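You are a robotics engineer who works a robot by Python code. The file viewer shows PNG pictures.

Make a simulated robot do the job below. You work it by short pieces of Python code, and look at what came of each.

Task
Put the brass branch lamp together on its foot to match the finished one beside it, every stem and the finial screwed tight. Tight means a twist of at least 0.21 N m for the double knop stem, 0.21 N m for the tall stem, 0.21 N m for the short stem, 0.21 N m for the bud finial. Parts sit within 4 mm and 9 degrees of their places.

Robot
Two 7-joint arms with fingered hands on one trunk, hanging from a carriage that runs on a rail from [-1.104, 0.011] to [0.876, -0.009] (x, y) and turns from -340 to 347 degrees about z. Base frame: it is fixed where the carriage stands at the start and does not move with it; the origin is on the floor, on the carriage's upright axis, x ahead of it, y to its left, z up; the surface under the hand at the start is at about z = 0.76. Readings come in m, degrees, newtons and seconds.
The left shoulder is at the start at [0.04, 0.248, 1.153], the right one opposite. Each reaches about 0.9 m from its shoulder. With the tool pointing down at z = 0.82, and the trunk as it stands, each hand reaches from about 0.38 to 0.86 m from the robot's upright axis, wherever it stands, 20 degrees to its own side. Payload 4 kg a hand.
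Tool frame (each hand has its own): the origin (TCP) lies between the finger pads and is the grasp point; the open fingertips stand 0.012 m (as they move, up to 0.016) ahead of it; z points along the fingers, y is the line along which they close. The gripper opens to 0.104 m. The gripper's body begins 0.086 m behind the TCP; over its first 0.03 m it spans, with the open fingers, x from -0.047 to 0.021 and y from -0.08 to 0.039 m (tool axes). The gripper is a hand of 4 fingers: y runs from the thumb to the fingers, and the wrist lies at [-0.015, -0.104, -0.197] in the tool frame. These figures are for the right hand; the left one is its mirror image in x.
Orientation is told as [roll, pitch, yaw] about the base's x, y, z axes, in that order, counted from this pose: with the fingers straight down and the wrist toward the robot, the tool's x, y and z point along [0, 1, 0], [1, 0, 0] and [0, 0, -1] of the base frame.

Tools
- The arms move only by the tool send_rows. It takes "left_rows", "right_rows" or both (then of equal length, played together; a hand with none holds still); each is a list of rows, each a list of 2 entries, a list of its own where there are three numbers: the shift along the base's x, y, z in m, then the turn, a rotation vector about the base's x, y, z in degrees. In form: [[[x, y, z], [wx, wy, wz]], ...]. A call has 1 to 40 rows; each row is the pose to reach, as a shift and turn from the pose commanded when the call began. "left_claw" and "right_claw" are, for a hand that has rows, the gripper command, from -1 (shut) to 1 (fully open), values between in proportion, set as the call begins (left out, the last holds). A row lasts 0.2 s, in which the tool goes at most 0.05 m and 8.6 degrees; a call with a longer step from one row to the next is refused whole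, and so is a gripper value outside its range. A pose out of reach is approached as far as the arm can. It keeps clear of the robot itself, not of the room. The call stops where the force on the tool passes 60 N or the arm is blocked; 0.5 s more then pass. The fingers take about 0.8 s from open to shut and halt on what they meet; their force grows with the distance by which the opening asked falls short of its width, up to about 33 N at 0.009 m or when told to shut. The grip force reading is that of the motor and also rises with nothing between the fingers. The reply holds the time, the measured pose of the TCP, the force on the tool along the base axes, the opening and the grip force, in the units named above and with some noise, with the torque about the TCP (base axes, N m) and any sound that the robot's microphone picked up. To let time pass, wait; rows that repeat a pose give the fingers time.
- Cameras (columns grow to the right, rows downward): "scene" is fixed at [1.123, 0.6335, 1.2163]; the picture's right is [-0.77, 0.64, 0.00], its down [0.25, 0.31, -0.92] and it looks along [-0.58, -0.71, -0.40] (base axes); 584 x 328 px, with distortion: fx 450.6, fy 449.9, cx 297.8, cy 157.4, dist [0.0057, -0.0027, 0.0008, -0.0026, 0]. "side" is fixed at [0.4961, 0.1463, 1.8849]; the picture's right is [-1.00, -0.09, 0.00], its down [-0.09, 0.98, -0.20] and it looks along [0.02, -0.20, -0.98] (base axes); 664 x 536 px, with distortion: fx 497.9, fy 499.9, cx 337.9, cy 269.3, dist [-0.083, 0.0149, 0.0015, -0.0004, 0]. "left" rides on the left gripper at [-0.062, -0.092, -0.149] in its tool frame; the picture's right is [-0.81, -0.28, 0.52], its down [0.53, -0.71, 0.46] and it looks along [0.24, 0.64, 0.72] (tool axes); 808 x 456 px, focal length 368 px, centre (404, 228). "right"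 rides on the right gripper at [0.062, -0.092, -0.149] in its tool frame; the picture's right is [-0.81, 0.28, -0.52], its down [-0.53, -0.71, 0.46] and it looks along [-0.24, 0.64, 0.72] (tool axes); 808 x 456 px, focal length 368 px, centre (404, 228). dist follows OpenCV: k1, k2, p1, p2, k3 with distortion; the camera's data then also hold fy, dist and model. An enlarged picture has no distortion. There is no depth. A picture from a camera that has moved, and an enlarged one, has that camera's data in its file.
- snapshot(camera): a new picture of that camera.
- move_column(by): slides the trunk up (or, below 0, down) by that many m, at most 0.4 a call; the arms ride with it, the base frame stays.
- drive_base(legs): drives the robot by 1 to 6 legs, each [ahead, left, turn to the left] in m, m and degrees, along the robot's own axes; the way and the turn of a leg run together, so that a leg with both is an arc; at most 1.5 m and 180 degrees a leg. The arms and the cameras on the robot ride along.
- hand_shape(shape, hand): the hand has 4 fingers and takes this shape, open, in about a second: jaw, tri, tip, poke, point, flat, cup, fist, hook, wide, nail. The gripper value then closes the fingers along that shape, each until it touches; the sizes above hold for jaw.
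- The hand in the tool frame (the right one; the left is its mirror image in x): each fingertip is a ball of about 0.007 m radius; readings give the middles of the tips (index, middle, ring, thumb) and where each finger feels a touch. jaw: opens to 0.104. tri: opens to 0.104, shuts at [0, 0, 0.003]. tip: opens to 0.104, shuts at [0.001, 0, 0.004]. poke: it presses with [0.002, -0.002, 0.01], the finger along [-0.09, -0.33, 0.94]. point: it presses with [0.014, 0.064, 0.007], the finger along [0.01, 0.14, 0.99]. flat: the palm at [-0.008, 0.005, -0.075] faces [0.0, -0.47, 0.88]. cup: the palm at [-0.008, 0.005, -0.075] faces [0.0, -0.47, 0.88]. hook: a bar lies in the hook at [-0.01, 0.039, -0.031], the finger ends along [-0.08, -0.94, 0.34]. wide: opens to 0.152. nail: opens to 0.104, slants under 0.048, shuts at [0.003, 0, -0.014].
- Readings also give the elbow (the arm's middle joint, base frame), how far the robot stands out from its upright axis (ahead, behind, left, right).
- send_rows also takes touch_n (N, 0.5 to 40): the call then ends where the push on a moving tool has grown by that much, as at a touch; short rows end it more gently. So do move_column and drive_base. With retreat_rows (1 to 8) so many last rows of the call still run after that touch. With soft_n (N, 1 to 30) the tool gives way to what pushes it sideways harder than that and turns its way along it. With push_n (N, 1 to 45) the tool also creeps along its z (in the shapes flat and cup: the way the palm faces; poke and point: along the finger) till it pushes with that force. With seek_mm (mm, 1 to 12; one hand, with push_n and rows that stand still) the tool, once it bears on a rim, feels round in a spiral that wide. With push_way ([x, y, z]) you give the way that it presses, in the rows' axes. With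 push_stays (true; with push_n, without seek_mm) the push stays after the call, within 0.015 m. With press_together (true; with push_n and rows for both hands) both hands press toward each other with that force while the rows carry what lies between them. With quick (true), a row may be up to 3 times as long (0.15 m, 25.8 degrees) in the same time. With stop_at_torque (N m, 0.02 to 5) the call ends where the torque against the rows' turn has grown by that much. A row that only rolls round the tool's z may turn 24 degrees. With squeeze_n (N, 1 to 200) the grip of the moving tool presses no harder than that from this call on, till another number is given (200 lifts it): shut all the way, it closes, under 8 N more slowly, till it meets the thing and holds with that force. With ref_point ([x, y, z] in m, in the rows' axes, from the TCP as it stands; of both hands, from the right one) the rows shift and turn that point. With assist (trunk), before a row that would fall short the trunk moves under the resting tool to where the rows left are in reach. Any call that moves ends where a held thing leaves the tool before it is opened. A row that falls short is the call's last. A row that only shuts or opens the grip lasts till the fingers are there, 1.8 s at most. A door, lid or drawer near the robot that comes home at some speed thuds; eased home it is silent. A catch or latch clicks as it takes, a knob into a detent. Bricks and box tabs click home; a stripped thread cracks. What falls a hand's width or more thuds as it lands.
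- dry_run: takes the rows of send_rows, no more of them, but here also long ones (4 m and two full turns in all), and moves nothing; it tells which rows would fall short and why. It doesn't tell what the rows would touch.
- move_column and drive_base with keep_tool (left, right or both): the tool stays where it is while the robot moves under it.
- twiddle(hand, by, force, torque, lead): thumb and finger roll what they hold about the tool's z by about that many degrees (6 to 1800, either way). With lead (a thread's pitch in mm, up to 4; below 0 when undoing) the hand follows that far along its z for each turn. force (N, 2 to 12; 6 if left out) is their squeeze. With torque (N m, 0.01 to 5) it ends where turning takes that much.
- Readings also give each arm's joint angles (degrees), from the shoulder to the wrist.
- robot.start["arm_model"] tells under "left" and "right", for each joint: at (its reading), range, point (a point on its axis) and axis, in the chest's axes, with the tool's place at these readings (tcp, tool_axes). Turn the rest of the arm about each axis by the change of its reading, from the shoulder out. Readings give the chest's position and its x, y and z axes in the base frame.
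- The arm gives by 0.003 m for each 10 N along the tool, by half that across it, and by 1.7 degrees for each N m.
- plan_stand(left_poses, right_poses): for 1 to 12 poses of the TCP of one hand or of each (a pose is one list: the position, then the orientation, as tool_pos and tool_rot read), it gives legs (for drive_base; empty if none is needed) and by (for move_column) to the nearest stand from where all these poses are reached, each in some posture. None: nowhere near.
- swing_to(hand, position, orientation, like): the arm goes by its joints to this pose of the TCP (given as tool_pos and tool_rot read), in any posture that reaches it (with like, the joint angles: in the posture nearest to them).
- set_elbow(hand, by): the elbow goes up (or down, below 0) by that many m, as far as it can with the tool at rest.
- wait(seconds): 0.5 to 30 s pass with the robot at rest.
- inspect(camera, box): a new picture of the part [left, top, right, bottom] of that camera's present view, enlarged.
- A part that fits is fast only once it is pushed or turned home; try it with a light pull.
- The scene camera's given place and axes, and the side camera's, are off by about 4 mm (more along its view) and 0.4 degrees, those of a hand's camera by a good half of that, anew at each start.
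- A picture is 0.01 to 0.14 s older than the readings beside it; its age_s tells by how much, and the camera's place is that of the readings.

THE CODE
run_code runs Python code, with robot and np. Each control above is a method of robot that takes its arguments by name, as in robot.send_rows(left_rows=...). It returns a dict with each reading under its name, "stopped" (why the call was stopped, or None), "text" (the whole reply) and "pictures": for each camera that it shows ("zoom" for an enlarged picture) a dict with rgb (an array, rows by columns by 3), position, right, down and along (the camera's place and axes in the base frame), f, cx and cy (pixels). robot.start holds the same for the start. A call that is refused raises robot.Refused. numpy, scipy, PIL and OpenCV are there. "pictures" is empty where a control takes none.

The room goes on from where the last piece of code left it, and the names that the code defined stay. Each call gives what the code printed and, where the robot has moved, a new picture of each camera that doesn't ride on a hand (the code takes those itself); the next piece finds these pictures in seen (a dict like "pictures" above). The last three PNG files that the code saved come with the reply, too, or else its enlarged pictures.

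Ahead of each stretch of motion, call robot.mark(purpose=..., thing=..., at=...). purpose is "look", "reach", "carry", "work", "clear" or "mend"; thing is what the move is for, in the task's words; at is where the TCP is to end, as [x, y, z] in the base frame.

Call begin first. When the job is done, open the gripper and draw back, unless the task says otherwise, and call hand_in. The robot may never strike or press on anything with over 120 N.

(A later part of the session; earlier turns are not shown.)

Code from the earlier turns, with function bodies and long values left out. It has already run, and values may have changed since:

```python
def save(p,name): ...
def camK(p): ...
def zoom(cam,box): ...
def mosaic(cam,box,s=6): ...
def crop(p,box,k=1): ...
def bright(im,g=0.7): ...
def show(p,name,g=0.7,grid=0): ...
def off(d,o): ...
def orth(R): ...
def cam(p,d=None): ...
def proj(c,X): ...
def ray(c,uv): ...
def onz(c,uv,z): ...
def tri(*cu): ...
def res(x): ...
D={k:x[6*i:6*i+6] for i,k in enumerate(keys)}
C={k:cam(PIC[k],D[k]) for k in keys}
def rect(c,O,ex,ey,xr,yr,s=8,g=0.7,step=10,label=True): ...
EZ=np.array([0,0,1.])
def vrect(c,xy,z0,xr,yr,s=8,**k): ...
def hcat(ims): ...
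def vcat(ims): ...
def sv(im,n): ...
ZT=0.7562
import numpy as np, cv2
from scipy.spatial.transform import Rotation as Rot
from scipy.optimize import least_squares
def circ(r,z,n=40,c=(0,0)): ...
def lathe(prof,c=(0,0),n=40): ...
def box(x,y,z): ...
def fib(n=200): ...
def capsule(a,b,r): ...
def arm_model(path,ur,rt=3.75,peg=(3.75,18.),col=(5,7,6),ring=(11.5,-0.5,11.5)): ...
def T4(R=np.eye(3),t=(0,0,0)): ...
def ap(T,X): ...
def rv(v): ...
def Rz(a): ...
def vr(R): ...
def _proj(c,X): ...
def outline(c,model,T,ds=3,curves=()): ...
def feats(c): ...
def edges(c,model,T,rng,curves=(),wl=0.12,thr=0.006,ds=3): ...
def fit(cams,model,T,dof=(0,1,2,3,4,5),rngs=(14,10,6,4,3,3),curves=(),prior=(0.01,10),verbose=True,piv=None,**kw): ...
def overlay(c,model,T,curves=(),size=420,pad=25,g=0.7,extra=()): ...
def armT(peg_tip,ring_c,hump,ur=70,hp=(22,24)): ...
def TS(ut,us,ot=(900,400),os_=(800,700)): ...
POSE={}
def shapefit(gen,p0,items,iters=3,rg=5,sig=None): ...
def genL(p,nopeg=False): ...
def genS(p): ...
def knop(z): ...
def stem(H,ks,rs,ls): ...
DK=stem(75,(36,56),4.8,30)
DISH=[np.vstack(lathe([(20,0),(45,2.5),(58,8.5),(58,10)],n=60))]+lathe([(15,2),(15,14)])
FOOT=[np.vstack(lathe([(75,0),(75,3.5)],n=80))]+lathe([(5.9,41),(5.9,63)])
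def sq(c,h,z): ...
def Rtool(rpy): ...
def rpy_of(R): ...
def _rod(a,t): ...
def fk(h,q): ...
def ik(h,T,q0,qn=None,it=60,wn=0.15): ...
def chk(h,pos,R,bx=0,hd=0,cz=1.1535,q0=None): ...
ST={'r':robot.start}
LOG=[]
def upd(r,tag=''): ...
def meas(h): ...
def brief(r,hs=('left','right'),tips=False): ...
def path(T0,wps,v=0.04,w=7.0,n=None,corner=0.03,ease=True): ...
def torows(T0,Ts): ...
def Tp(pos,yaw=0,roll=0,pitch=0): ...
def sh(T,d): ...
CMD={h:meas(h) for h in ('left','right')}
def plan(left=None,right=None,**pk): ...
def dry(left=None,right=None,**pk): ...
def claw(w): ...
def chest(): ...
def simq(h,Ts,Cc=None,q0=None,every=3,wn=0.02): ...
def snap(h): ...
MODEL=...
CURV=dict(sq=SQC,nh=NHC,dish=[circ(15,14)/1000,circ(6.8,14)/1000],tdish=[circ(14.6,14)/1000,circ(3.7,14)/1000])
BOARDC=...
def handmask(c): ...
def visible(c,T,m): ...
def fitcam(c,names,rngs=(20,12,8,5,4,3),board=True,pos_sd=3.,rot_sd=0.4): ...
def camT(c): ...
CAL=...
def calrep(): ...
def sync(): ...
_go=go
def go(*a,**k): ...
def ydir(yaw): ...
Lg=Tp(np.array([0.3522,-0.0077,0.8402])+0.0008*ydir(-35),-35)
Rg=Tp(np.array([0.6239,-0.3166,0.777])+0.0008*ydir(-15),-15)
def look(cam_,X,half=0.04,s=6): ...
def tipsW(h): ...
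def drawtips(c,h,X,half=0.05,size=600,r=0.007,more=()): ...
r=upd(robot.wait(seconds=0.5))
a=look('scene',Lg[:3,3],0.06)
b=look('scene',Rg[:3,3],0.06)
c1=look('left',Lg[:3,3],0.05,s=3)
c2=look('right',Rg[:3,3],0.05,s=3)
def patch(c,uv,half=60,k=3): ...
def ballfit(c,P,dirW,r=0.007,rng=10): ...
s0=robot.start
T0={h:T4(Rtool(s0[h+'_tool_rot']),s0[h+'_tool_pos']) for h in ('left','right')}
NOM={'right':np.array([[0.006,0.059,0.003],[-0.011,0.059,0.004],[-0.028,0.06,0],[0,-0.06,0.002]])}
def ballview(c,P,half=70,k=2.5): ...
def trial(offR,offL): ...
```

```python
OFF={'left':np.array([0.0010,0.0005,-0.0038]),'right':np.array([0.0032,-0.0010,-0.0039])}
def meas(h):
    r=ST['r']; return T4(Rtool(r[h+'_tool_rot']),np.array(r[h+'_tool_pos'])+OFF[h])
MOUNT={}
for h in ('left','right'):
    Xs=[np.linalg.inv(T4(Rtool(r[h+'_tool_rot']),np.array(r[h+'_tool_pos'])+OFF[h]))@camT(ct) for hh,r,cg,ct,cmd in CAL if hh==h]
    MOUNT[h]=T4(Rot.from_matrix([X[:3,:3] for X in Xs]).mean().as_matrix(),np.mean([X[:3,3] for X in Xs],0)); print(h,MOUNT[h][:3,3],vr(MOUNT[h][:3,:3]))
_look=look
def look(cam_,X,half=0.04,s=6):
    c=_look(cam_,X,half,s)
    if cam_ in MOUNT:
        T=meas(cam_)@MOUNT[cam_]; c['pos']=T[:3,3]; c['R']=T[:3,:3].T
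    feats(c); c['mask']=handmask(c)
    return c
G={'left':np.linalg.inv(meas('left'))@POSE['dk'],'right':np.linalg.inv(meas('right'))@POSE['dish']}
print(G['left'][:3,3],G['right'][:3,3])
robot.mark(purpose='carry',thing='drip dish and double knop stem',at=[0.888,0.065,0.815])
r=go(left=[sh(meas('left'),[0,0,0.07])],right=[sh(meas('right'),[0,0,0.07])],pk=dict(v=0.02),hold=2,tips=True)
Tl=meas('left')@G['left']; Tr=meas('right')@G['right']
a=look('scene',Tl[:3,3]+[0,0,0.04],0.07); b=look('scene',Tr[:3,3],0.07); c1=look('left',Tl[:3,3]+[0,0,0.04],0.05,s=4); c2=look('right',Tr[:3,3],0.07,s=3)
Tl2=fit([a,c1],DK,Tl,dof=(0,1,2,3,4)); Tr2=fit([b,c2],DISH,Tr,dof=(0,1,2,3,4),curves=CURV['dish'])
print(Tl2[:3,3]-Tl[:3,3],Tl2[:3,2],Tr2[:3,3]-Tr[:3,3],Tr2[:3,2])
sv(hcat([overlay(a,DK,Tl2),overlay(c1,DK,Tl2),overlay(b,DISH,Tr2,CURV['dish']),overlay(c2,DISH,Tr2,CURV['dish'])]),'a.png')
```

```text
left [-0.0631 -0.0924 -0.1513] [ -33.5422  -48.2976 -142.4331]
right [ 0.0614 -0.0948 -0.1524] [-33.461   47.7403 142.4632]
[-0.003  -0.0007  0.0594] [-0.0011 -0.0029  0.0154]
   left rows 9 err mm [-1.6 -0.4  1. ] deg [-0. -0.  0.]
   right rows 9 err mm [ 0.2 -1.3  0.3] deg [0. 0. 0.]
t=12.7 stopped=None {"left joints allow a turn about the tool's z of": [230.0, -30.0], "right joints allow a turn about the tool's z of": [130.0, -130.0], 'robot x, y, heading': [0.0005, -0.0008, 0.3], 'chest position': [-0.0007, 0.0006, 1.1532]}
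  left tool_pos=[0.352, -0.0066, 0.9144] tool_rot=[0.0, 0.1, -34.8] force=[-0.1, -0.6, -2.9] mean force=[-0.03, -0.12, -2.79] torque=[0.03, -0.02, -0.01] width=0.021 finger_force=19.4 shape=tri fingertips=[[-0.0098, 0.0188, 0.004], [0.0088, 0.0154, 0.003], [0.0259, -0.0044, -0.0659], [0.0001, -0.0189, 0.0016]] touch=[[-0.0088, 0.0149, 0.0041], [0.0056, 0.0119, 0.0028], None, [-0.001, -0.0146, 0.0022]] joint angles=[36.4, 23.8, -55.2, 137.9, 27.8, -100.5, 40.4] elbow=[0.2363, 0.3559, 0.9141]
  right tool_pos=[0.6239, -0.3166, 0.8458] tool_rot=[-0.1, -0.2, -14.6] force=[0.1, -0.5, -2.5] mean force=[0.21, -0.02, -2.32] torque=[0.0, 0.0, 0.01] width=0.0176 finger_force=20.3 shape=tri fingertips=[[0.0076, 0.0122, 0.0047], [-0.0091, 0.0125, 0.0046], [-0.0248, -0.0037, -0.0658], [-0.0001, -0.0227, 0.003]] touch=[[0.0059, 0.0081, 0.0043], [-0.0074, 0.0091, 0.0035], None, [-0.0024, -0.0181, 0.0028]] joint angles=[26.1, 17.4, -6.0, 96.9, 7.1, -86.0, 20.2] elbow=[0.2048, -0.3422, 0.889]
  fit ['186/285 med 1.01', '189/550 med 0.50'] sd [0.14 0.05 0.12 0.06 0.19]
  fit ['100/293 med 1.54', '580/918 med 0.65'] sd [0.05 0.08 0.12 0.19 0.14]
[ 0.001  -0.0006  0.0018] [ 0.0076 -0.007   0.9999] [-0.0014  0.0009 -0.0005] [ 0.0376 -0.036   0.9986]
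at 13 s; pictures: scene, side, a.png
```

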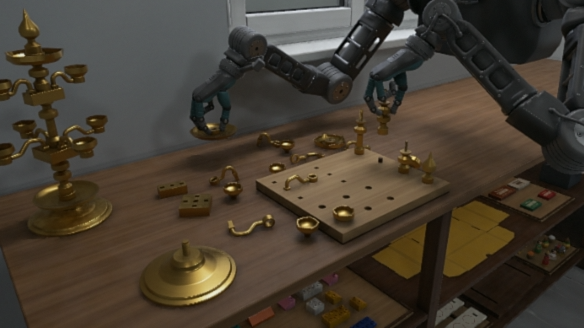

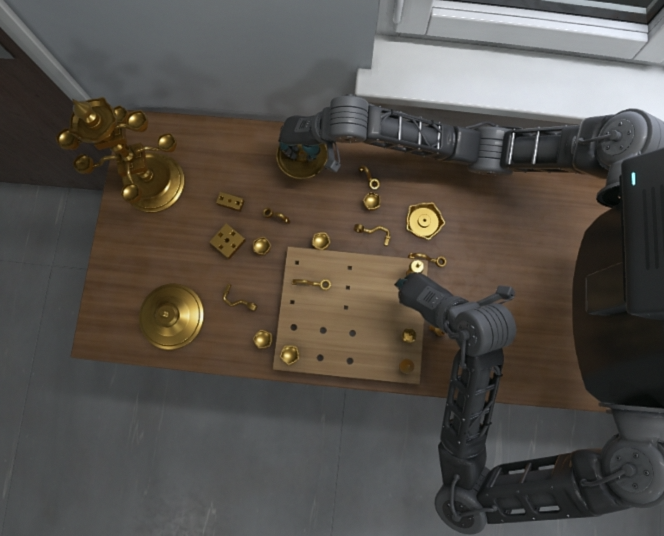

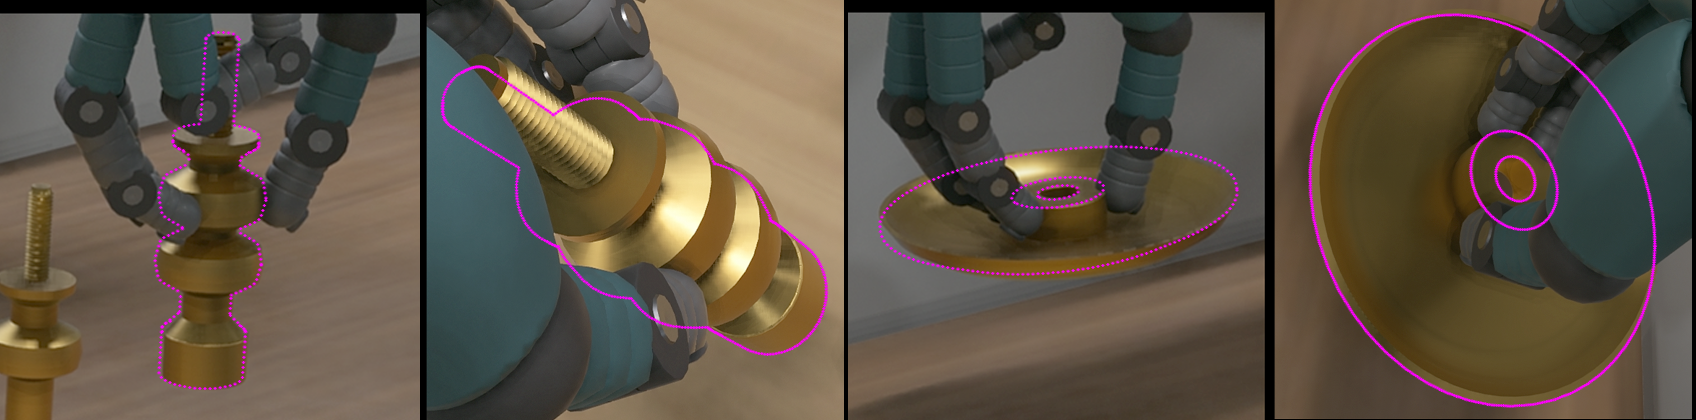

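```python
mf=r'''
def dT(d,piv):
    R=rv(d[3:]); return T4(R,piv-R@piv+d[:3]/1000)
def joint(cams,held={},free={},fixed=(),rngs=(4,3,2,1.3,1,0.8),board=False,verbose=True,hs=1.0,only=None):
    """cams: {name:cam}; held: {hand:(model,G,curves,sd6)}; free: {name:sd6}; returns hand poses, G's and poses"""
    hands=sorted(set(held)|{k for k in cams if k in MOUNT})
    H={h:meas(h) for h in hands}; Gs={h:v[1].copy() for h,v in held.items()}; Ps={n:POSE[n].copy() for n in list(free)+list(fixed)}
    blocks=[('h',h,np.array([hs]*3+[.15]*3)) for h in hands]+[('g',h,np.array(v[3],float)) for h,v in held.items()]+[('p',n,np.array(s,float)) for n,s in free.items()]
    sd=np.concatenate([b[2] for b in blocks]); act=sd>0
    ctr={h:np.mean(np.vstack(v[0]),0) for h,v in held.items()}
    def state(x):
        z=np.zeros(len(sd)); z[act]=x; h2=dict(H);g2=dict(Gs);p2=dict(Ps)
        for i,(k,n,_) in enumerate(blocks):
            d=z[6*i:6*i+6]
            if k=='h': h2[n]=dT(d,H[n][:3,3])@H[n]
            elif k=='g': g2[n]=Gs[n]@dT(d,ctr[n])
            else: p2[n]=dT(d,Ps[n][:3,3])@Ps[n]
        c2={}
        for k,c in cams.items():
            c2[k]=c
            if k in MOUNT:
                T=h2[k]@MOUNT[k]; c2[k]={**c,'pos':T[:3,3],'R':T[:3,:3].T}
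        ob={('held',h):h2[h]@g2[h] for h in held}; ob.update({('obj',n):T for n,T in p2.items()}); ob[('board',0)]=np.eye(4)
        return h2,g2,p2,c2,ob
    MC={('held',h):(v[0],v[2]) for h,v in held.items()}; MC.update({('obj',n):(MODEL[n],CURV.get(n,())) for n in Ps})
    x=np.zeros(act.sum())
    for rg in rngs:
        h2,g2,p2,c2,ob=state(x); E=[]
        for k,c in c2.items():
            its=list(MC.items())
            if board:
                cv_=[V for V in BOARDC if visible(c,np.eye(4),[V])]
                if cv_: its.append((('board',0),([],cv_)))
            for o,(m,cv_) in its:
                if only and o[1] in only and k not in only[o[1]]: continue
                if not visible(c,ob[o],m or cv_[:1]): continue
                z=(ap(ob[o],np.mean(np.vstack(m or cv_),0))-c['pos'])@c['R'][2]; ppm=c['f']/z/1000
                X,uv,N,w=edges(c,m,ob[o],max(3,int(rg*ppm)),cv_,ds=max(2,0.8*ppm))
                if len(X) and o[0]=='obj':
                    for hh,v in held.items():
                        for V in v[0]:
                            hull=cv2.convexHull(_proj(c,ap(ob[('held',hh)],V)).astype(np.float32))
                            w=w*np.array([cv2.pointPolygonTest(hull,(float(a),float(b)),True)<-3 for a,b in uv])
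                if len(X): E.append((k,o,X,uv,N,w,ppm))
        def res(x):
            _,_,_,c2,ob=state(x)
            return np.concatenate([np.sum((_proj(c2[k],ap(ob[o],X))-uv)*N,1)*w/ppm for k,o,X,uv,N,w,ppm in E])
        f=max(0.2,rg/4)
        def rr(x):
            r=res(x); return np.r_[np.sign(r)*f*np.sqrt(np.log1p((r/f)**2))/0.7,x/sd[act]]
        s=least_squares(rr,x); x=s.x
    h2,g2,p2,c2,ob=state(x)
    if verbose:
        r=res(x);o_=0;t=[]
        for k,o,X,uv,N,w,ppm in E:
            q=r[o_:o_+len(w)];o_+=len(w);g=w>0.5; t.append('%s/%s %d/%d %.2f'%(k,o[1],g.sum(),len(w),np.median(np.abs(q[g])) if g.any() else -1))
        print('  ',' | '.join(t)); z=np.zeros(len(sd));z[act]=x; e=np.zeros(len(sd)); e[act]=np.sqrt(np.diag(np.linalg.inv(s.jac.T@s.jac)))
        for i,(k,n,_) in enumerate(blocks): print('   ',k,n,np.round(z[6*i:6*i+6],1),'sd',np.round(e[6*i:6*i+6],1))
    return dict(H=h2,G=g2,P=p2,C=c2,W={h:ob[('held',h)] for h in held})
def tilt(T): return np.round(np.degrees([np.arctan2(T[0,2],T[2,2]),np.arctan2(T[1,2],T[2,2])]),1)
'''
exec(mf)
J=joint({'scene':a,'left':c1},held={'left':(DK,G['left'],(),(4,4,3,8,8,0))},rngs=(7,5,4,3,2,1.3,1,0.8))
print(J['G']['left'][:3,3],tilt(J['W']['left'])); G['left']=J['G']['left']
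ims=[overlay(J['C'][k],DK,J['W']['left']) for k in ('scene','left')]
J=joint({'scene':b,'right':c2},held={'right':(DISH,G['right'],CURV['dish'],(4,4,3,8,8,0))})
print(J['G']['right'][:3,3],tilt(J['W']['right'])); G['right']=J['G']['right']
ims+=[overlay(J['C'][k],DISH,J['W']['right'],CURV['dish']) for k in ('scene','right')]
sv(hcat(ims),'a.png')
```

```text
scene/left 271/402 0.24 | left/left 126/265 0.09
    h left [-0.8  0.7 -0.5  0.   0.  -0. ] sd [0.8 0.6 0.7 0.1 0.1 0.1]
    g left [ 0.8 -2.4  1.8  2.1 -0.3  0. ] sd [0.4 0.1 0.7 0.2 0.3 0. ]
[-0.0029  0.0004  0.0575] [-0.2 -2.1]
   scene/right 154/445 0.35 | right/right 390/605 0.23
    h right [-0.2  0.4 -0.3 -0.1  0.   0. ] sd [0.6 0.9 0.4 0.1 0.1 0.1]
    g right [-0.5 -0.4 -1.2 -0.7  0.7  0. ] sd [0.1 0.2 0.3 0.3 0.3 0. ]
[-0.0017 -0.0033  0.0166] [0.7 0.8]
at 13 s; pictures: a.png
```

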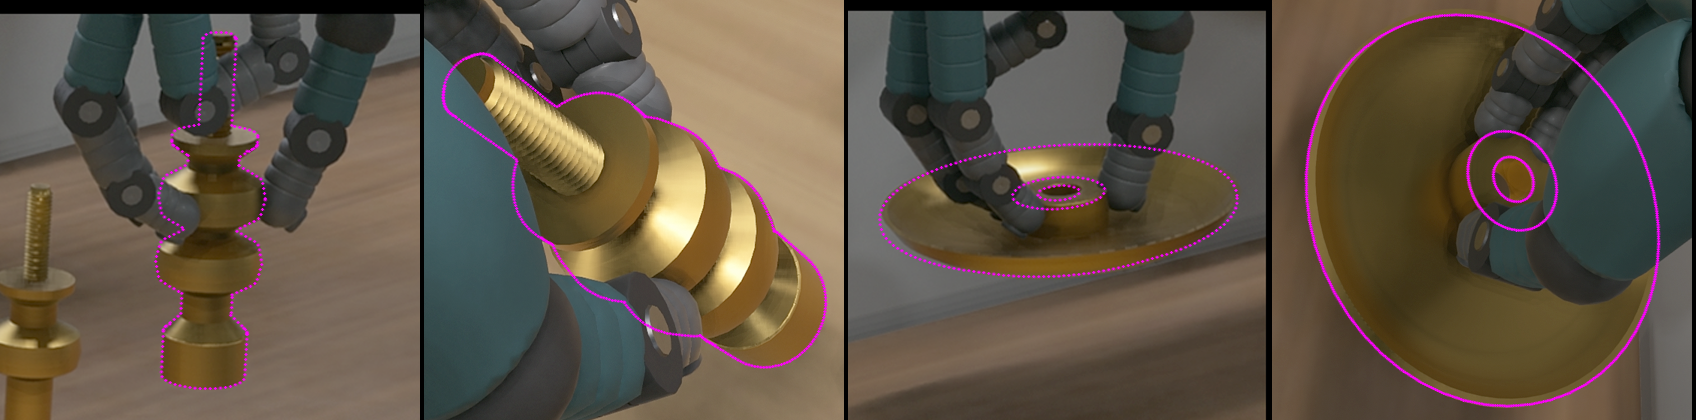

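```python
DISH=[np.vstack(lathe([(30,0),(50,1.5),(58,9),(58,10)],n=60))]+lathe([(15,2),(15,14)]); MODEL['dish']=DISH
FOOTC=[circ(20,40.7)/1000,circ(4.9,65)/1000]
CURV['foot']=FOOTC
Tf=fit([C[k] for k in 'TSLR'],[],T4(t=[0.888,0.065,ZT]),dof=(0,1,2),curves=FOOTC,rngs=(6,4,3),piv=(0,0,0.05)); print(Tf[:3,3]); POSE['foot']=T4(t=[Tf[0,3],Tf[1,3],ZT])
def upright(h,G_,pos,yaw):
    """hand pose with about that yaw, for which the held round part stands upright with its origin at pos"""
    R=Rtool([0,0,yaw]); a=R@G_[:3,2]; R=Rot.align_vectors([EZ],[a])[0].as_matrix()@R
    return T4(R,np.asarray(pos)-R@G_[:3,3])
F=POSE['foot'][:3,3].copy()
Rw=upright('right',G['right'],[F[0]-0.30,F[1]+0.003,0.842],35); Lw=Tp([0.37,0.15,0.94],-60)
print(Rw[:3,3]); sync(); dry(left=[Tp([0.365,0.01,0.94],-38),Lw],right=[Rw])
r=go(left=[Tp([0.365,0.01,0.94],-38),Lw],right=[Rw]); print(r['stands out'])
```

```text
fit ['115/144 med 0.68', '146/165 med 0.91', '126/146 med 0.44', '147/172 med 0.68'] sd [0.09 0.08 0.08]
[0.8879 0.0652 0.7559]
[0.5896 0.0711 0.8586]
every row is in reach
left fingertips at the last pose, as now bent (base frame): [[0.371, 0.127, 0.939], [0.385, 0.14, 0.94], [0.39, 0.165, 1.009], [0.361, 0.165, 0.941]]
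right fingertips at the last pose, as now bent (base frame): [[0.592, 0.086, 0.858], [0.603, 0.072, 0.858], [0.598, 0.048, 0.927], [0.568, 0.059, 0.859]]
   left rows 14 err mm [-0.8 -0.6  0.3] deg [ 0.1 -0.2 -0. ]
   right rows 14 err mm [-1.  -0.7  0.4] deg [-0.   0.2 -0.1]
t=16.0 stopped=None {"left joints allow a turn about the tool's z of": [200.0, -10.0], "right joints allow a turn about the tool's z of": [100.0, -90.0], 'robot x, y, heading': [0.0005, -0.0008, 0.3], 'chest position': [0.0008, 0.0012, 1.1535]}
  left tool_pos=[0.3682, 0.1489, 0.9441] tool_rot=[0.2, 0.0, -60.0] force=[-0.6, -0.8, -3.6] torque=[0.02, -0.02, 0.0] width=0.0211 finger_force=19.8 shape=tri touch=[[-0.0081, 0.0142, 0.0045], [0.0064, 0.0126, 0.003], None, [-0.0007, -0.0143, 0.0027]] joint angles=[23.6, 53.2, -21.6, 139.9, 71.8, -82.0, -0.3] elbow=[0.1471, 0.502, 0.9811]
  right tool_pos=[0.5854, 0.0714, 0.8629] tool_rot=[0.8, -0.5, 34.9] force=[-0.4, -1.1, -2.3] torque=[-0.01, 0.01, -0.01] width=0.0174 finger_force=19.9 shape=tri touch=[[0.006, 0.0088, 0.0036], [-0.0084, 0.0077, 0.0039], None, [-0.0017, -0.0179, 0.0027]] joint angles=[47.3, 6.0, -49.1, 85.9, 29.8, -76.2, 17.8] elbow=[0.2921, -0.258, 0.9473]
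[0.639, 0.094, 0.581, 0.334]
at 16 s; pictures: scene, side
```

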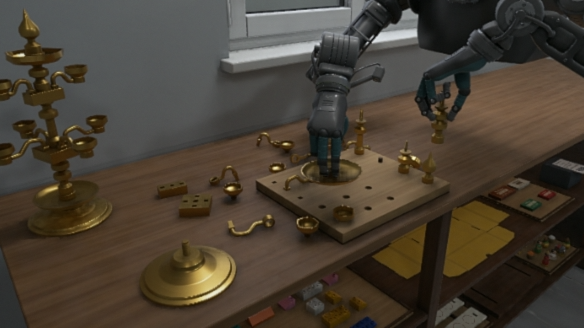

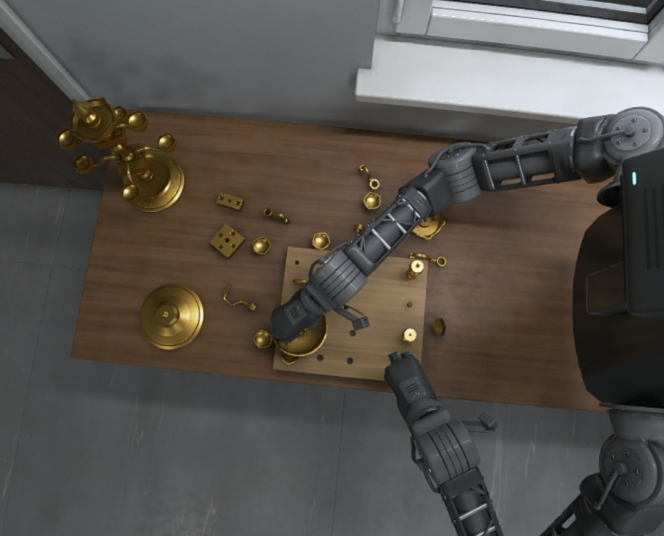

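```python
def drive(dx,**k):
    r=upd(robot.drive_base(legs=[[float(dx),0.0,0.0]],**k),'drive'); sync(); brief(r); return r
r=drive(0.30)
Tr=meas('right')@G['right']
b=look('scene',F+[0,0,0.06],0.08); c2=look('right',F+[0,0,0.07],0.09,s=3); c1=look('left',F+[0,0,0.07],0.09,s=5)
J=joint({'scene':b,'right':c2},held={'right':(DISH,G['right'],CURV['dish'],(1,1,1,2,2,0))},fixed=['foot'])
print(J['W']['right'][:3,3]-F,tilt(J['W']['right']))
sv(hcat([drawtips(J['C'].get(k,c1),None,F+[0,0,0.07],0.08,size=560,more=[(DISH,J['W']['right'],CURV['dish']),(FOOT,POSE['foot'],FOOTC)]) for k in ('scene','right','left')]),'a.png')
```

```text
t=18.3 stopped=None {'robot x, y, heading': [0.2899, -0.0034, 0.3], 'chest position': [0.2912, -0.0031, 1.1541]}
  left tool_pos=[0.6609, 0.1494, 0.9439] tool_rot=[0.0, 0.0, -59.5] force=[-0.1, -0.7, -2.0] torque=[-0.02, 0.02, -0.01] width=0.0206 finger_force=19.9 shape=tri touch=[[-0.0068, 0.015, 0.0038], [0.0047, 0.0119, 0.0041], None, [-0.0012, -0.0135, 0.0041]] joint angles=[23.6, 53.2, -21.7, 139.9, 71.7, -82.0, -0.2] elbow=[0.4342, 0.5003, 0.9799]
  right tool_pos=[0.8764, 0.0728, 0.8633] tool_rot=[0.9, -0.6, 35.2] force=[-0.7, 0.0, -1.9] torque=[0.0, 0.02, 0.04] width=0.0178 finger_force=20.4 shape=tri touch=[[0.006, 0.0087, 0.0038], [-0.0082, 0.0094, 0.0041], None, [-0.0026, -0.0183, 0.0032]] joint angles=[47.3, 6.0, -49.0, 85.8, 29.7, -76.1, 17.8] elbow=[0.5876, -0.2637, 0.9453]
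   scene/right 295/501 0.20 | scene/foot 325/495 0.35 | right/right 349/607 0.13 | right/foot 133/609 0.27
    h right [-0.4  0.4  1.1  0.1 -0.2  0. ] sd [0.1 0.2 0.2 0.1 0.1 0.1]
    g right [-0.  -0.8 -0.3  0.1 -0.9  0. ] sd [0.1 0.1 0.2 0.1 0.2 0. ]
[-0.0098  0.0037  0.0873] [-0.6 -1. ]
at 18 s; pictures: scene, side, a.png
```

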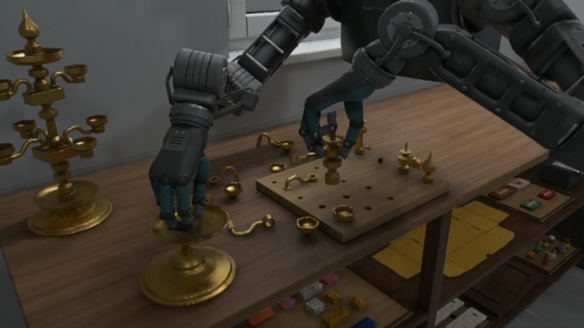

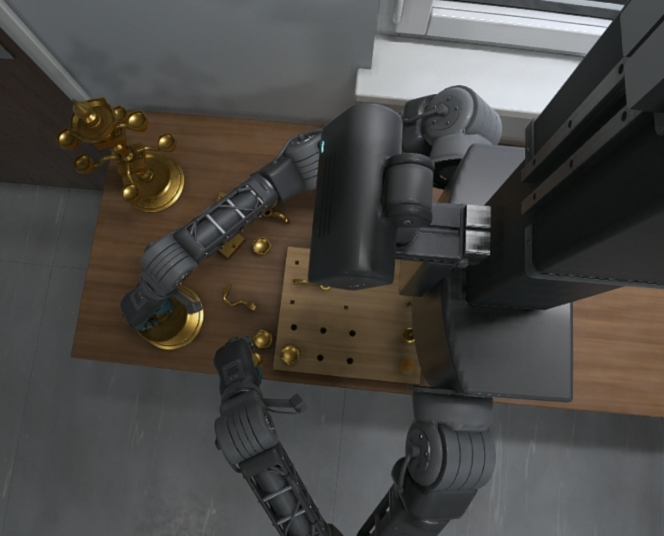

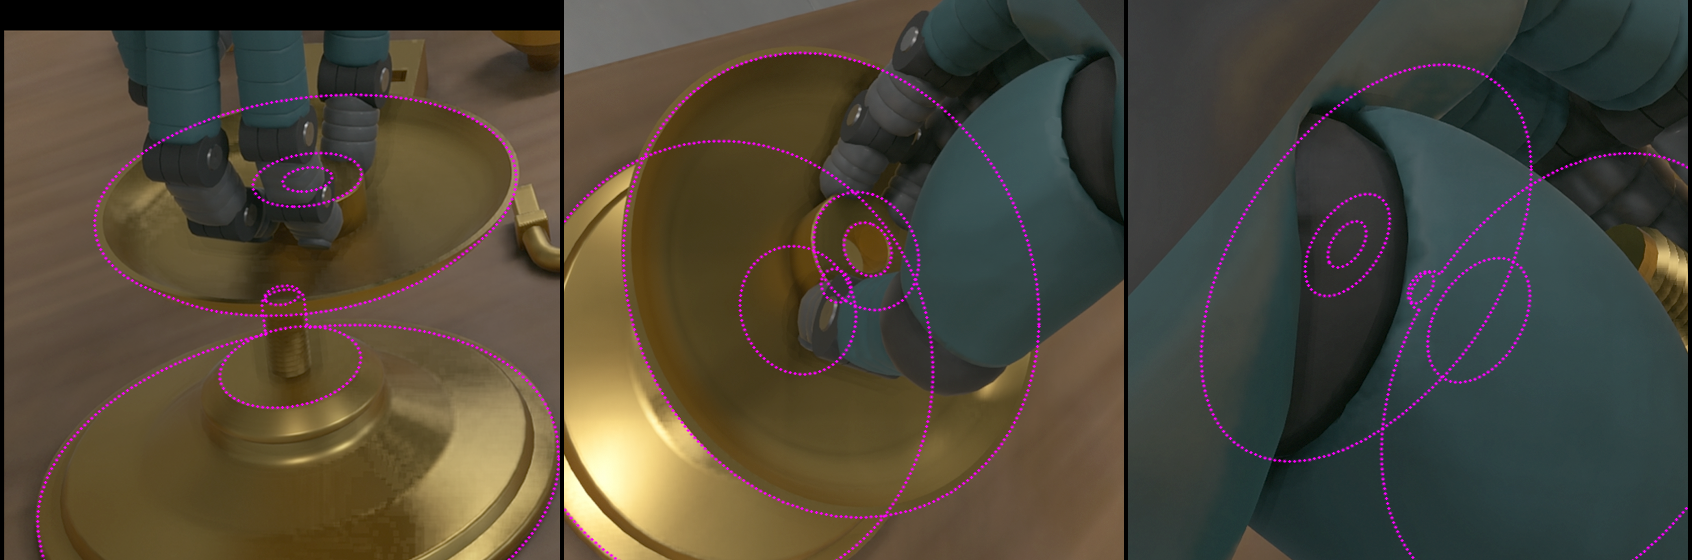

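```python
def go(*a,base={},**k):
    sync(); CMD.update(base); r=_go(*a,**k); sync(); return r
def level(H,G_,pos):
    """turn the hand the least so that the held round part is upright, with its origin at pos"""
    W=H@G_; R=Rot.align_vectors([EZ],[W[:3,2]])[0].as_matrix()@H[:3,:3]
    return T4(R,np.asarray(pos)-R@G_[:3,3])
G['right']=J['G']['right']; H=J['H']['right']
r=go(right=[level(H,G['right'],F+[0,0,0.076]),level(H,G['right'],F+[0,0,0.068])],base={'right':H},pk=dict(v=0.01))
b=look('scene',F+[0,0,0.06],0.08); c2=look('right',F+[0,0,0.07],0.09,s=3)
J=joint({'scene':b,'right':c2},held={'right':(DISH,G['right'],CURV['dish'],(1,1,1,2,2,0))},fixed=['foot'])
print(J['W']['right'][:3,3]-F,tilt(J['W']['right']))
sv(hcat([drawtips(J['C'][k],None,F+[0,0,0.07],0.07,size=560,more=[(DISH,J['W']['right'],CURV['dish']),(FOOT,POSE['foot'],FOOTC)]) for k in ('scene','right')]),'a.png')
```

```text
right rows 5 err mm [ 2.2  0.5 -0.6] deg [0.2 0.2 0.1]
t=19.6 stopped=None {"right joints allow a turn about the tool's z of": [100.0, -80.0], 'robot x, y, heading': [0.2903, -0.0034, 0.3], 'chest position': [0.2913, -0.0033, 1.1541]}
  right tool_pos=[0.8882, 0.0703, 0.8444] tool_rot=[0.7, 0.2, 35.3] force=[0.9, -0.9, -3.1] torque=[0.01, 0.0, -0.02] width=0.0184 finger_force=19.7 shape=tri touch=[[0.0054, 0.0083, 0.0024], [-0.0074, 0.0097, 0.0042], None, [-0.0015, -0.0179, 0.0024]] joint angles=[47.2, 5.5, -49.3, 82.1, 29.8, -73.9, 16.3] elbow=[0.5876, -0.2575, 0.9495]
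   scene/right 258/514 0.23 | scene/foot 229/495 0.26 | right/right 359/602 0.14 | right/foot 146/579 0.12
    h right [-0.8  0.2  1.6  0.1 -0.3 -0. ] sd [0.1 0.2 0.2 0.1 0.1 0.1]
    g right [-0.   0.   0.9  0.7  1.4  0. ] sd [0.1 0.1 0.2 0.1 0.2 0. ]
[0.0013 0.0007 0.0698] [1.3 0.3]
at 20 s; pictures: scene, side, a.png
```

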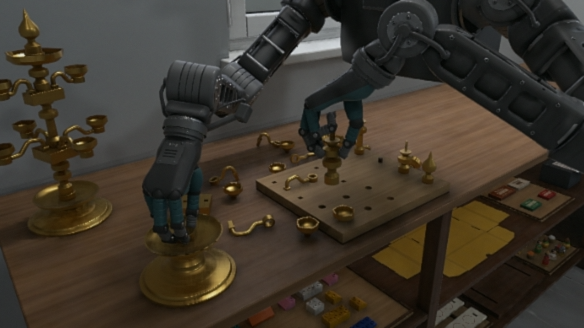

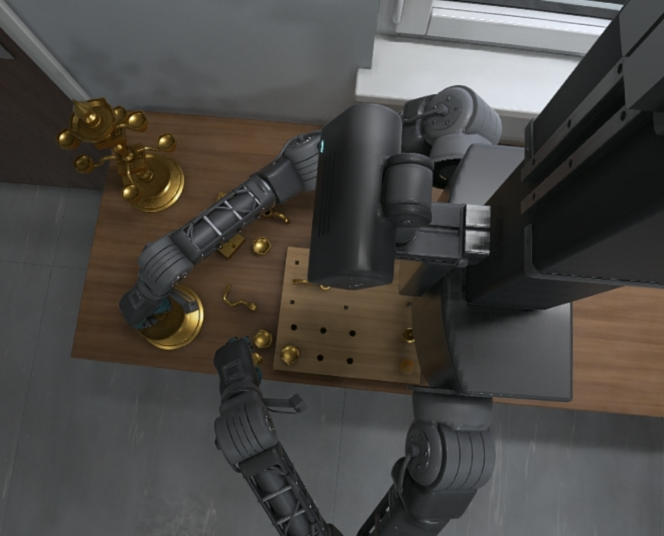

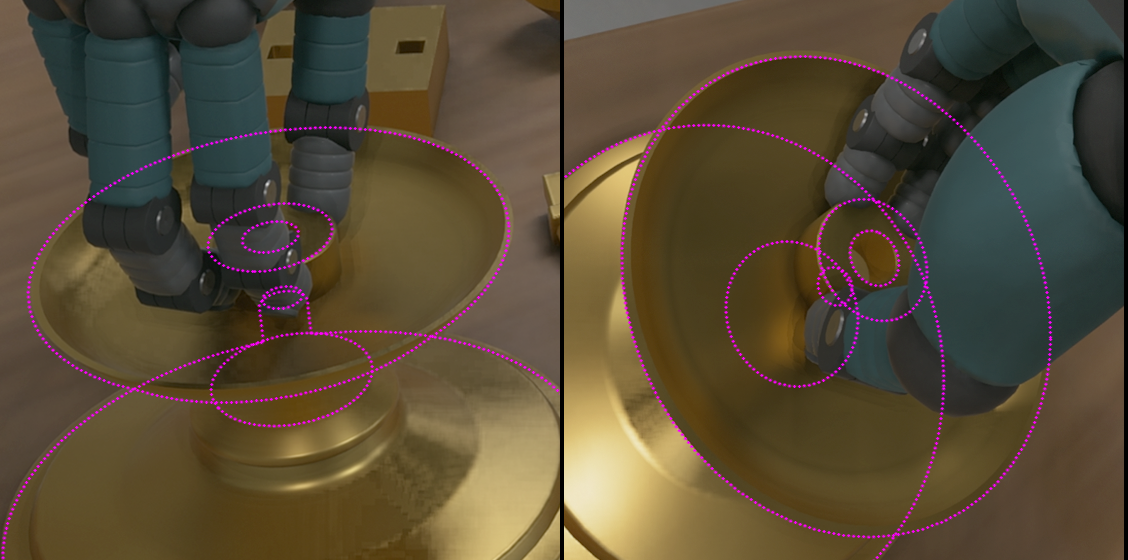

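```python
H=J['H']['right']; G['right']=J['G']['right']
r=go(right=[sh(H,[-0.0011,-0.0006,-0.003]),sh(H,[-0.0011,-0.0006,-0.032])],base={'right':H},pk=dict(n=12,ease=False,corner=0.001),touch_n=4,tips=True)
print((meas('right')@G['right'])[:3,3]-F)
```

```text
right rows 12 err mm [ 0.8 -1.2  1.4] deg [-0.   0.2  0. ]
t=22.8 stopped=stopped in row 12 (right hand): the force on the tool changed by as much as was asked; the commanded pose now lies on the row's line, as far along as the tool got {"right joints allow a turn about the tool's z of": [100.0, -80.0], 'robot x, y, heading': [0.2903, -0.0034, 0.3], 'chest position': [0.2913, -0.0033, 1.1541], 'stopped in row 12 (right hand)': "the force on the tool changed by as much as was asked; the commanded pose now lies on the row's line, as far along as the tool got"}
  right tool_pos=[0.8871, 0.0687, 0.8154] tool_rot=[0.7, 0.1, 35.3] force=[0.9, 0.5, -1.5] torque=[0.03, -0.01, 0.0] width=0.0183 finger_force=19.9 shape=tri fingertips=[[0.0079, 0.0118, 0.0022], [-0.0089, 0.0144, 0.0035], [-0.0248, -0.0037, -0.0658], [-0.0008, -0.0227, 0.0019]] touch=[[0.006, 0.0084, 0.0031], [-0.0082, 0.0102, 0.0026], None, [-0.0014, -0.0187, 0.0017]] joint angles=[45.1, 5.8, -50.1, 80.5, 28.7, -70.5, 15.8] elbow=[0.5794, -0.2595, 0.9376]
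[ 0.0009 -0.0011  0.0392]
at 23 s; pictures: scene, side
```

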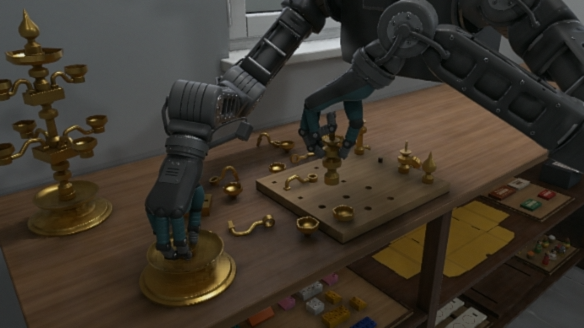

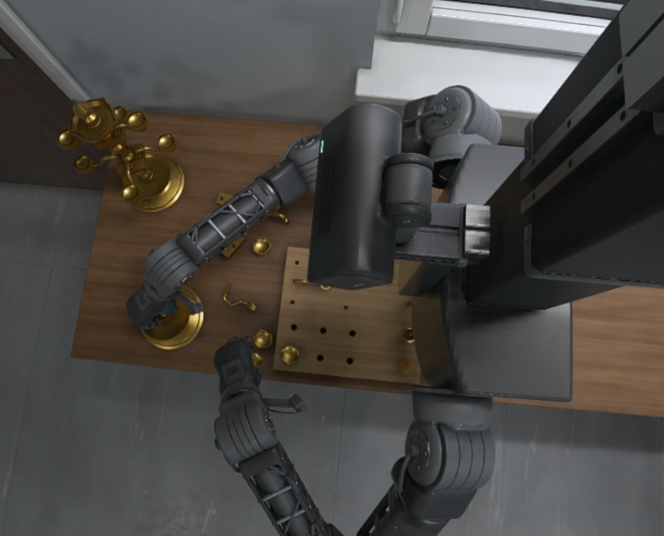

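```python
def run(left=None,right=None,base={},dryrun=False,quiet=False,tips=False,**kw):
    PP={h:list(p) for h,p in (('left',left),('right',right)) if p is not None}; n=max(len(p) for p in PP.values())
    PP={h:p+[p[-1]]*(n-len(p)) for h,p in PP.items()}; B={h:base.get(h,meas(h)) for h in PP}
    rows={h+'_rows':torows(B[h],p) for h,p in PP.items()}
    if dryrun:
        t=robot.dry_run(**rows)['text']; print(n,'rows:','\n'.join(l for l in t.split('\n') if 'fingertips' not in l)); return 'every row is in reach' in t
    r=upd(robot.send_rows(**rows,**kw),'run'); sync()
    if not quiet:
        for h,p in PP.items():
            M=meas(h); print('  ',h,'rows',len(p),'err mm',np.round((M[:3,3]-p[-1][:3,3])*1000,1),'deg',np.round(vr(M[:3,:3]@p[-1][:3,:3].T),1))
        brief(r,list(PP),tips)
    return r
def brief(r,hs=('left','right'),tips=False):
    skip=('text','pictures','clock','stopped','chest axes','trunk travel left (down, up)','robot x, y, heading')
    print('t=%.1f'%r.get('clock',-1),'STOP: '+r['stopped'][:150] if r['stopped'] else '',{k[:24]:v for k,v in r.items() if not(k.startswith('left_') or k.startswith('right_') or k.startswith('stopped')) and k not in skip})
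    for h in hs:
        print(' ',h,' '.join('%s=%s'%(k[len(h)+1:],v) for k,v in r.items() if k.startswith(h+'_') and (tips or not('fingertips' in k or 'touch' in k or 'shape' in k))).replace(', ',','))
Hr=meas('right'); Hl=meas('left')
pr_=[Hr]*2+path(Hr,[sh(Hr,[0,0,0.055]),Tp([0.75,-0.17,0.86],0)])
Lp=upright('left',G['left'],F+[0,0,0.074],20)
pl_=[Hl]*7+path(Hl,[sh(Lp,[-0.02,0.01,0.035]),Lp])
ok=run(left=pl_,right=pr_,dryrun=True)
if ok:
    robot.mark(purpose='carry',thing='double knop stem',at=Lp[:3,3].tolist())
    r=run(left=pl_,right=pr_,right_claw=claw(0.05))
    POSE['dish']=T4(t=F+[0,0,0.0407])
    a=look('scene',F+[0,0,0.11],0.085); c1=look('left',F+[0,0,0.09],0.065,s=4)
    MODEL['stud']=lathe([(5.9,55),(5.9,63)]); CURV['stud']=[circ(4.9,65)/1000]; POSE['stud']=POSE['foot'].copy()
    J=joint({'scene':a,'left':c1},held={'left':(DK,G['left'],(),(1,1,1,2,2,0))},fixed=['stud'],free={'dish':(1,1,1,1,1,0)})
    print(J['W']['left'][:3,3]-F,tilt(J['W']['left']))
    sv(hcat([drawtips(J['C'][k],None,F+[0,0,0.1],0.075,size=640,more=[(DK,J['W']['left'],()),(MODEL['stud'],POSE['stud'],CURV['stud']),(DISH,J['P']['dish'],CURV['dish'])]) for k in ('scene','left')]),'a.png')
```

```text
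24 rows: every row is in reach
   left rows 24 err mm [-211.1   76.    52.3] deg [  2.2   0.2 -75. ]
   right rows 24 err mm [ 74.4 131.8   5.2] deg [ 0.4 -0.  19. ]
t=26.1 STOP: stopped in row 10 (right hand): the arm was blocked (forearm on something outside); the commanded pose is now the measured one {'left joints allow a turn': [200.0, -10.0], 'right joints allow a tur': [50.0, -210.0], 'the right forearm leant ': '', 'stands out': [0.597, 0.094, 0.575, 0.423], 'chest position': [0.2925, -0.0033, 1.1532], 'stops so far': 1}
  left tool_pos=[0.673,0.1447,0.9437] tool_rot=[0.1,-0.1,-55.0] force=[0.0,0.1,-2.9] torque=[0.0,-0.04,0.02] width=0.0207 finger_force=20.1 joint angles=[25.5,51.7,-23.7,139.2,67.9,-82.8,4.5] elbow=[0.4444,0.4944,0.9742]
  right tool_pos=[0.8212,-0.0372,0.8691] tool_rot=[0.4,-0.1,19.0] force=[-0.2,0.4,-1.1] torque=[0.01,-0.02,0.0] width=0.051 finger_force=0.0 joint angles=[37.6,21.8,-45.6,111.0,24.1,-87.6,34.7] elbow=[0.5417,-0.3479,0.9218]
   scene/dish 424/453 0.18 | scene/stud 71/87 0.20 | left/dish 0/412 -1.00 | left/stud 0/88 -1.00
    h left [0. 0. 0. 0. 0. 0.] sd [1.  1.  1.  0.2 0.2 0.2]
    g left [0. 0. 0. 0. 0. 0.] sd [1. 1. 1. 2. 2. 0.]
    p dish [ 0.5  0.1 -0.4 -0.6 -1.1  0. ] sd [0.3 0.7 0.5 0.1 0.1 0. ]
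[-0.2159  0.078   0.1262] [-1.2 -1.8]
at 26 s; pictures: scene, side, a.png
```

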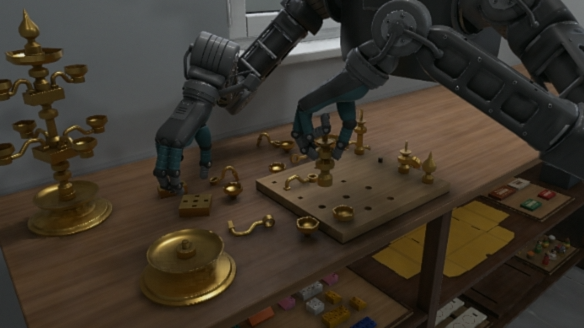

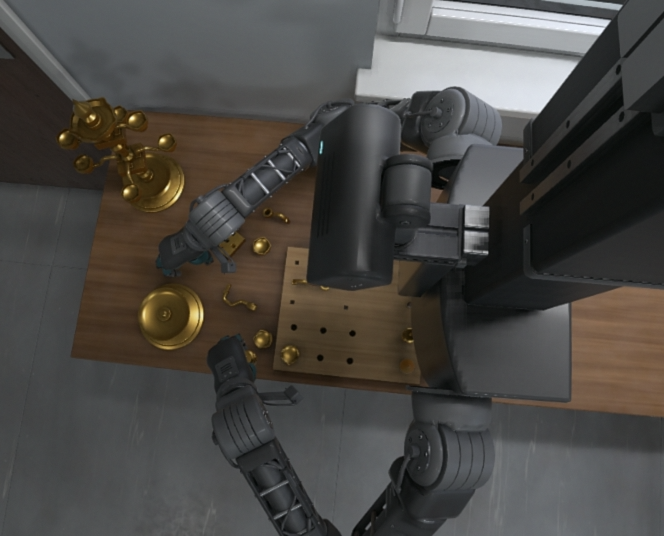

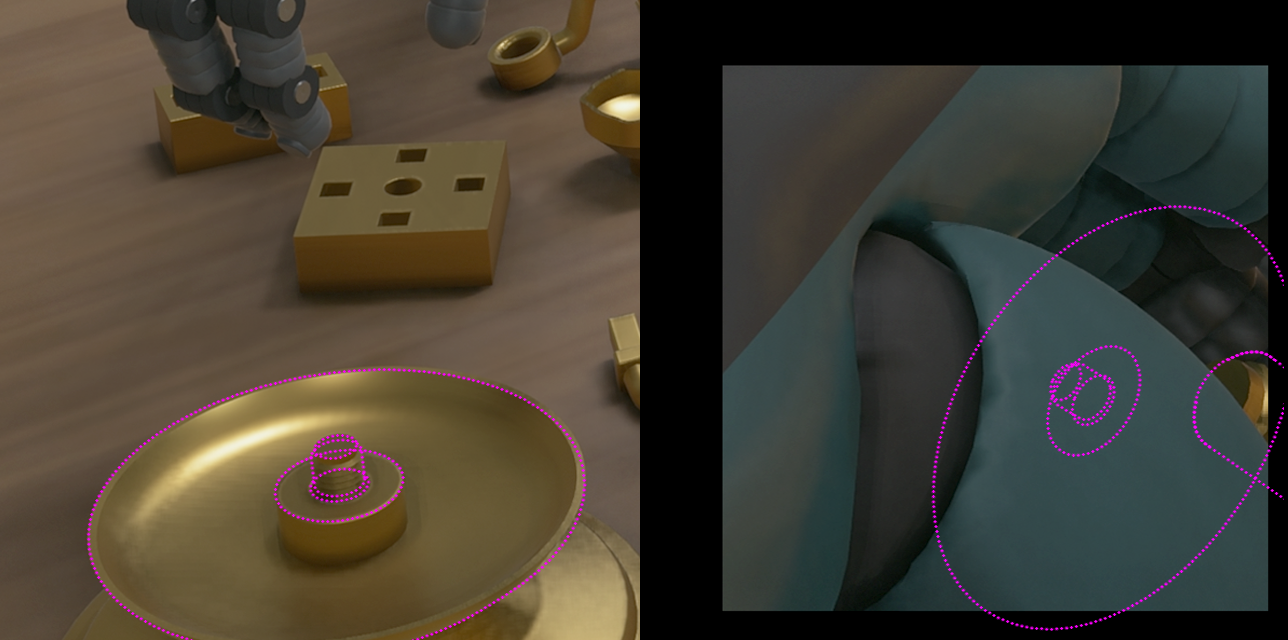

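```python
print('\n'.join(l for l in r['text'].split('\n') if not l.startswith('left_')))
z1=cam(zoom('side',[300,40,440,160]),D['T']); z2=cam(zoom('scene',[190,0,370,100]),D['S'])
sv(hcat([bright(z1['rgb']),bright(z2['rgb'])]),'a.png')
for t,rr in LOG:
    if 'right_elbow' in rr: print(rr['right_elbow'],rr['stands out'][3],rr['right_joint angles'])
```

```text
clock: 26.1
right_tool_pos: [0.8212, -0.0372, 0.8691]
right_tool_rot: [0.4, -0.1, 19.0]
right_force: [-0.2, 0.4, -1.1]
right_torque: [0.01, -0.02, 0.0]
right_width: 0.051
right_finger_force: 0.0
right_shape: tri
right_fingertips: [[0.0072, 0.0315, 0.0044], [-0.0091, 0.0321, 0.0034], [-0.0253, -0.0072, -0.0551], [-0.0008, -0.034, 0.001]]
right_joint angles: [37.6, 21.8, -45.6, 111.0, 24.1, -87.6, 34.7]
right_elbow: [0.5417, -0.3479, 0.9218]
left joints allow a turn about the tool's z of: [200.0, -10.0]
right joints allow a turn about the tool's z of: [50.0, -210.0]
the right forearm leant on something, up to 33 N
trunk travel left (down, up): [-0.275, 0.488]
robot x, y, heading: [0.2904, -0.0035, 0.3]
stands out: [0.597, 0.094, 0.575, 0.423]
chest position: [0.2925, -0.0033, 1.1532]
chest axes: [[1.0, 0.0064, 0.0006], [-0.0064, 1.0, 0.0005], [-0.0006, -0.0005, 1.0]]
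stops so far: 1
stopped in row 10 (right hand): the arm was blocked (forearm on something outside); the commanded pose is now the measured one
[0.2784, -0.3089, 0.9382] 0.372 [43.0, 11.8, -12.6, 101.7, 13.3, -104.7, 15.0]
[0.2784, -0.3089, 0.9382] 0.372 [43.0, 11.8, -12.6, 101.7, 13.3, -104.7, 15.0]
[0.2784, -0.3089, 0.9382] 0.372 [43.0, 11.8, -12.6, 101.7, 13.3, -104.7, 15.0]
[0.201, -0.3417, 0.8843] 0.405 [25.3, 17.2, -6.1, 95.5, 6.9, -84.2, 20.8]
[0.1796, -0.3401, 0.8726] 0.402 [21.4, 16.7, -6.8, 91.9, 5.6, -76.4, 21.2]
[0.1809, -0.3377, 0.8723] 0.402 [21.3, 16.7, -6.7, 91.8, 5.6, -76.2, 21.2]
[0.1809, -0.3377, 0.8723] 0.402 [21.3, 16.7, -6.7, 91.8, 5.6, -76.2, 21.2]
[0.1809, -0.3377, 0.8723] 0.402 [21.3, 16.7, -6.7, 91.8, 5.6, -76.2, 21.2]
[0.2048, -0.3422, 0.889] 0.406 [26.1, 17.4, -6.0, 96.9, 7.1, -86.0, 20.2]
[0.2921, -0.258, 0.9473] 0.334 [47.3, 6.0, -49.1, 85.9, 29.8, -76.2, 17.8]
[0.5876, -0.2637, 0.9453] 0.333 [47.3, 6.0, -49.0, 85.8, 29.7, -76.1, 17.8]
[0.5876, -0.2575, 0.9495] 0.332 [47.2, 5.5, -49.3, 82.1, 29.8, -73.9, 16.3]
[0.5794, -0.2595, 0.9376] 0.334 [45.1, 5.8, -50.1, 80.5, 28.7, -70.5, 15.8]
[0.5417, -0.3479, 0.9218] 0.423 [37.6, 21.8, -45.6, 111.0, 24.1, -87.6, 34.7]
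at 26 s; pictures: a.png
```

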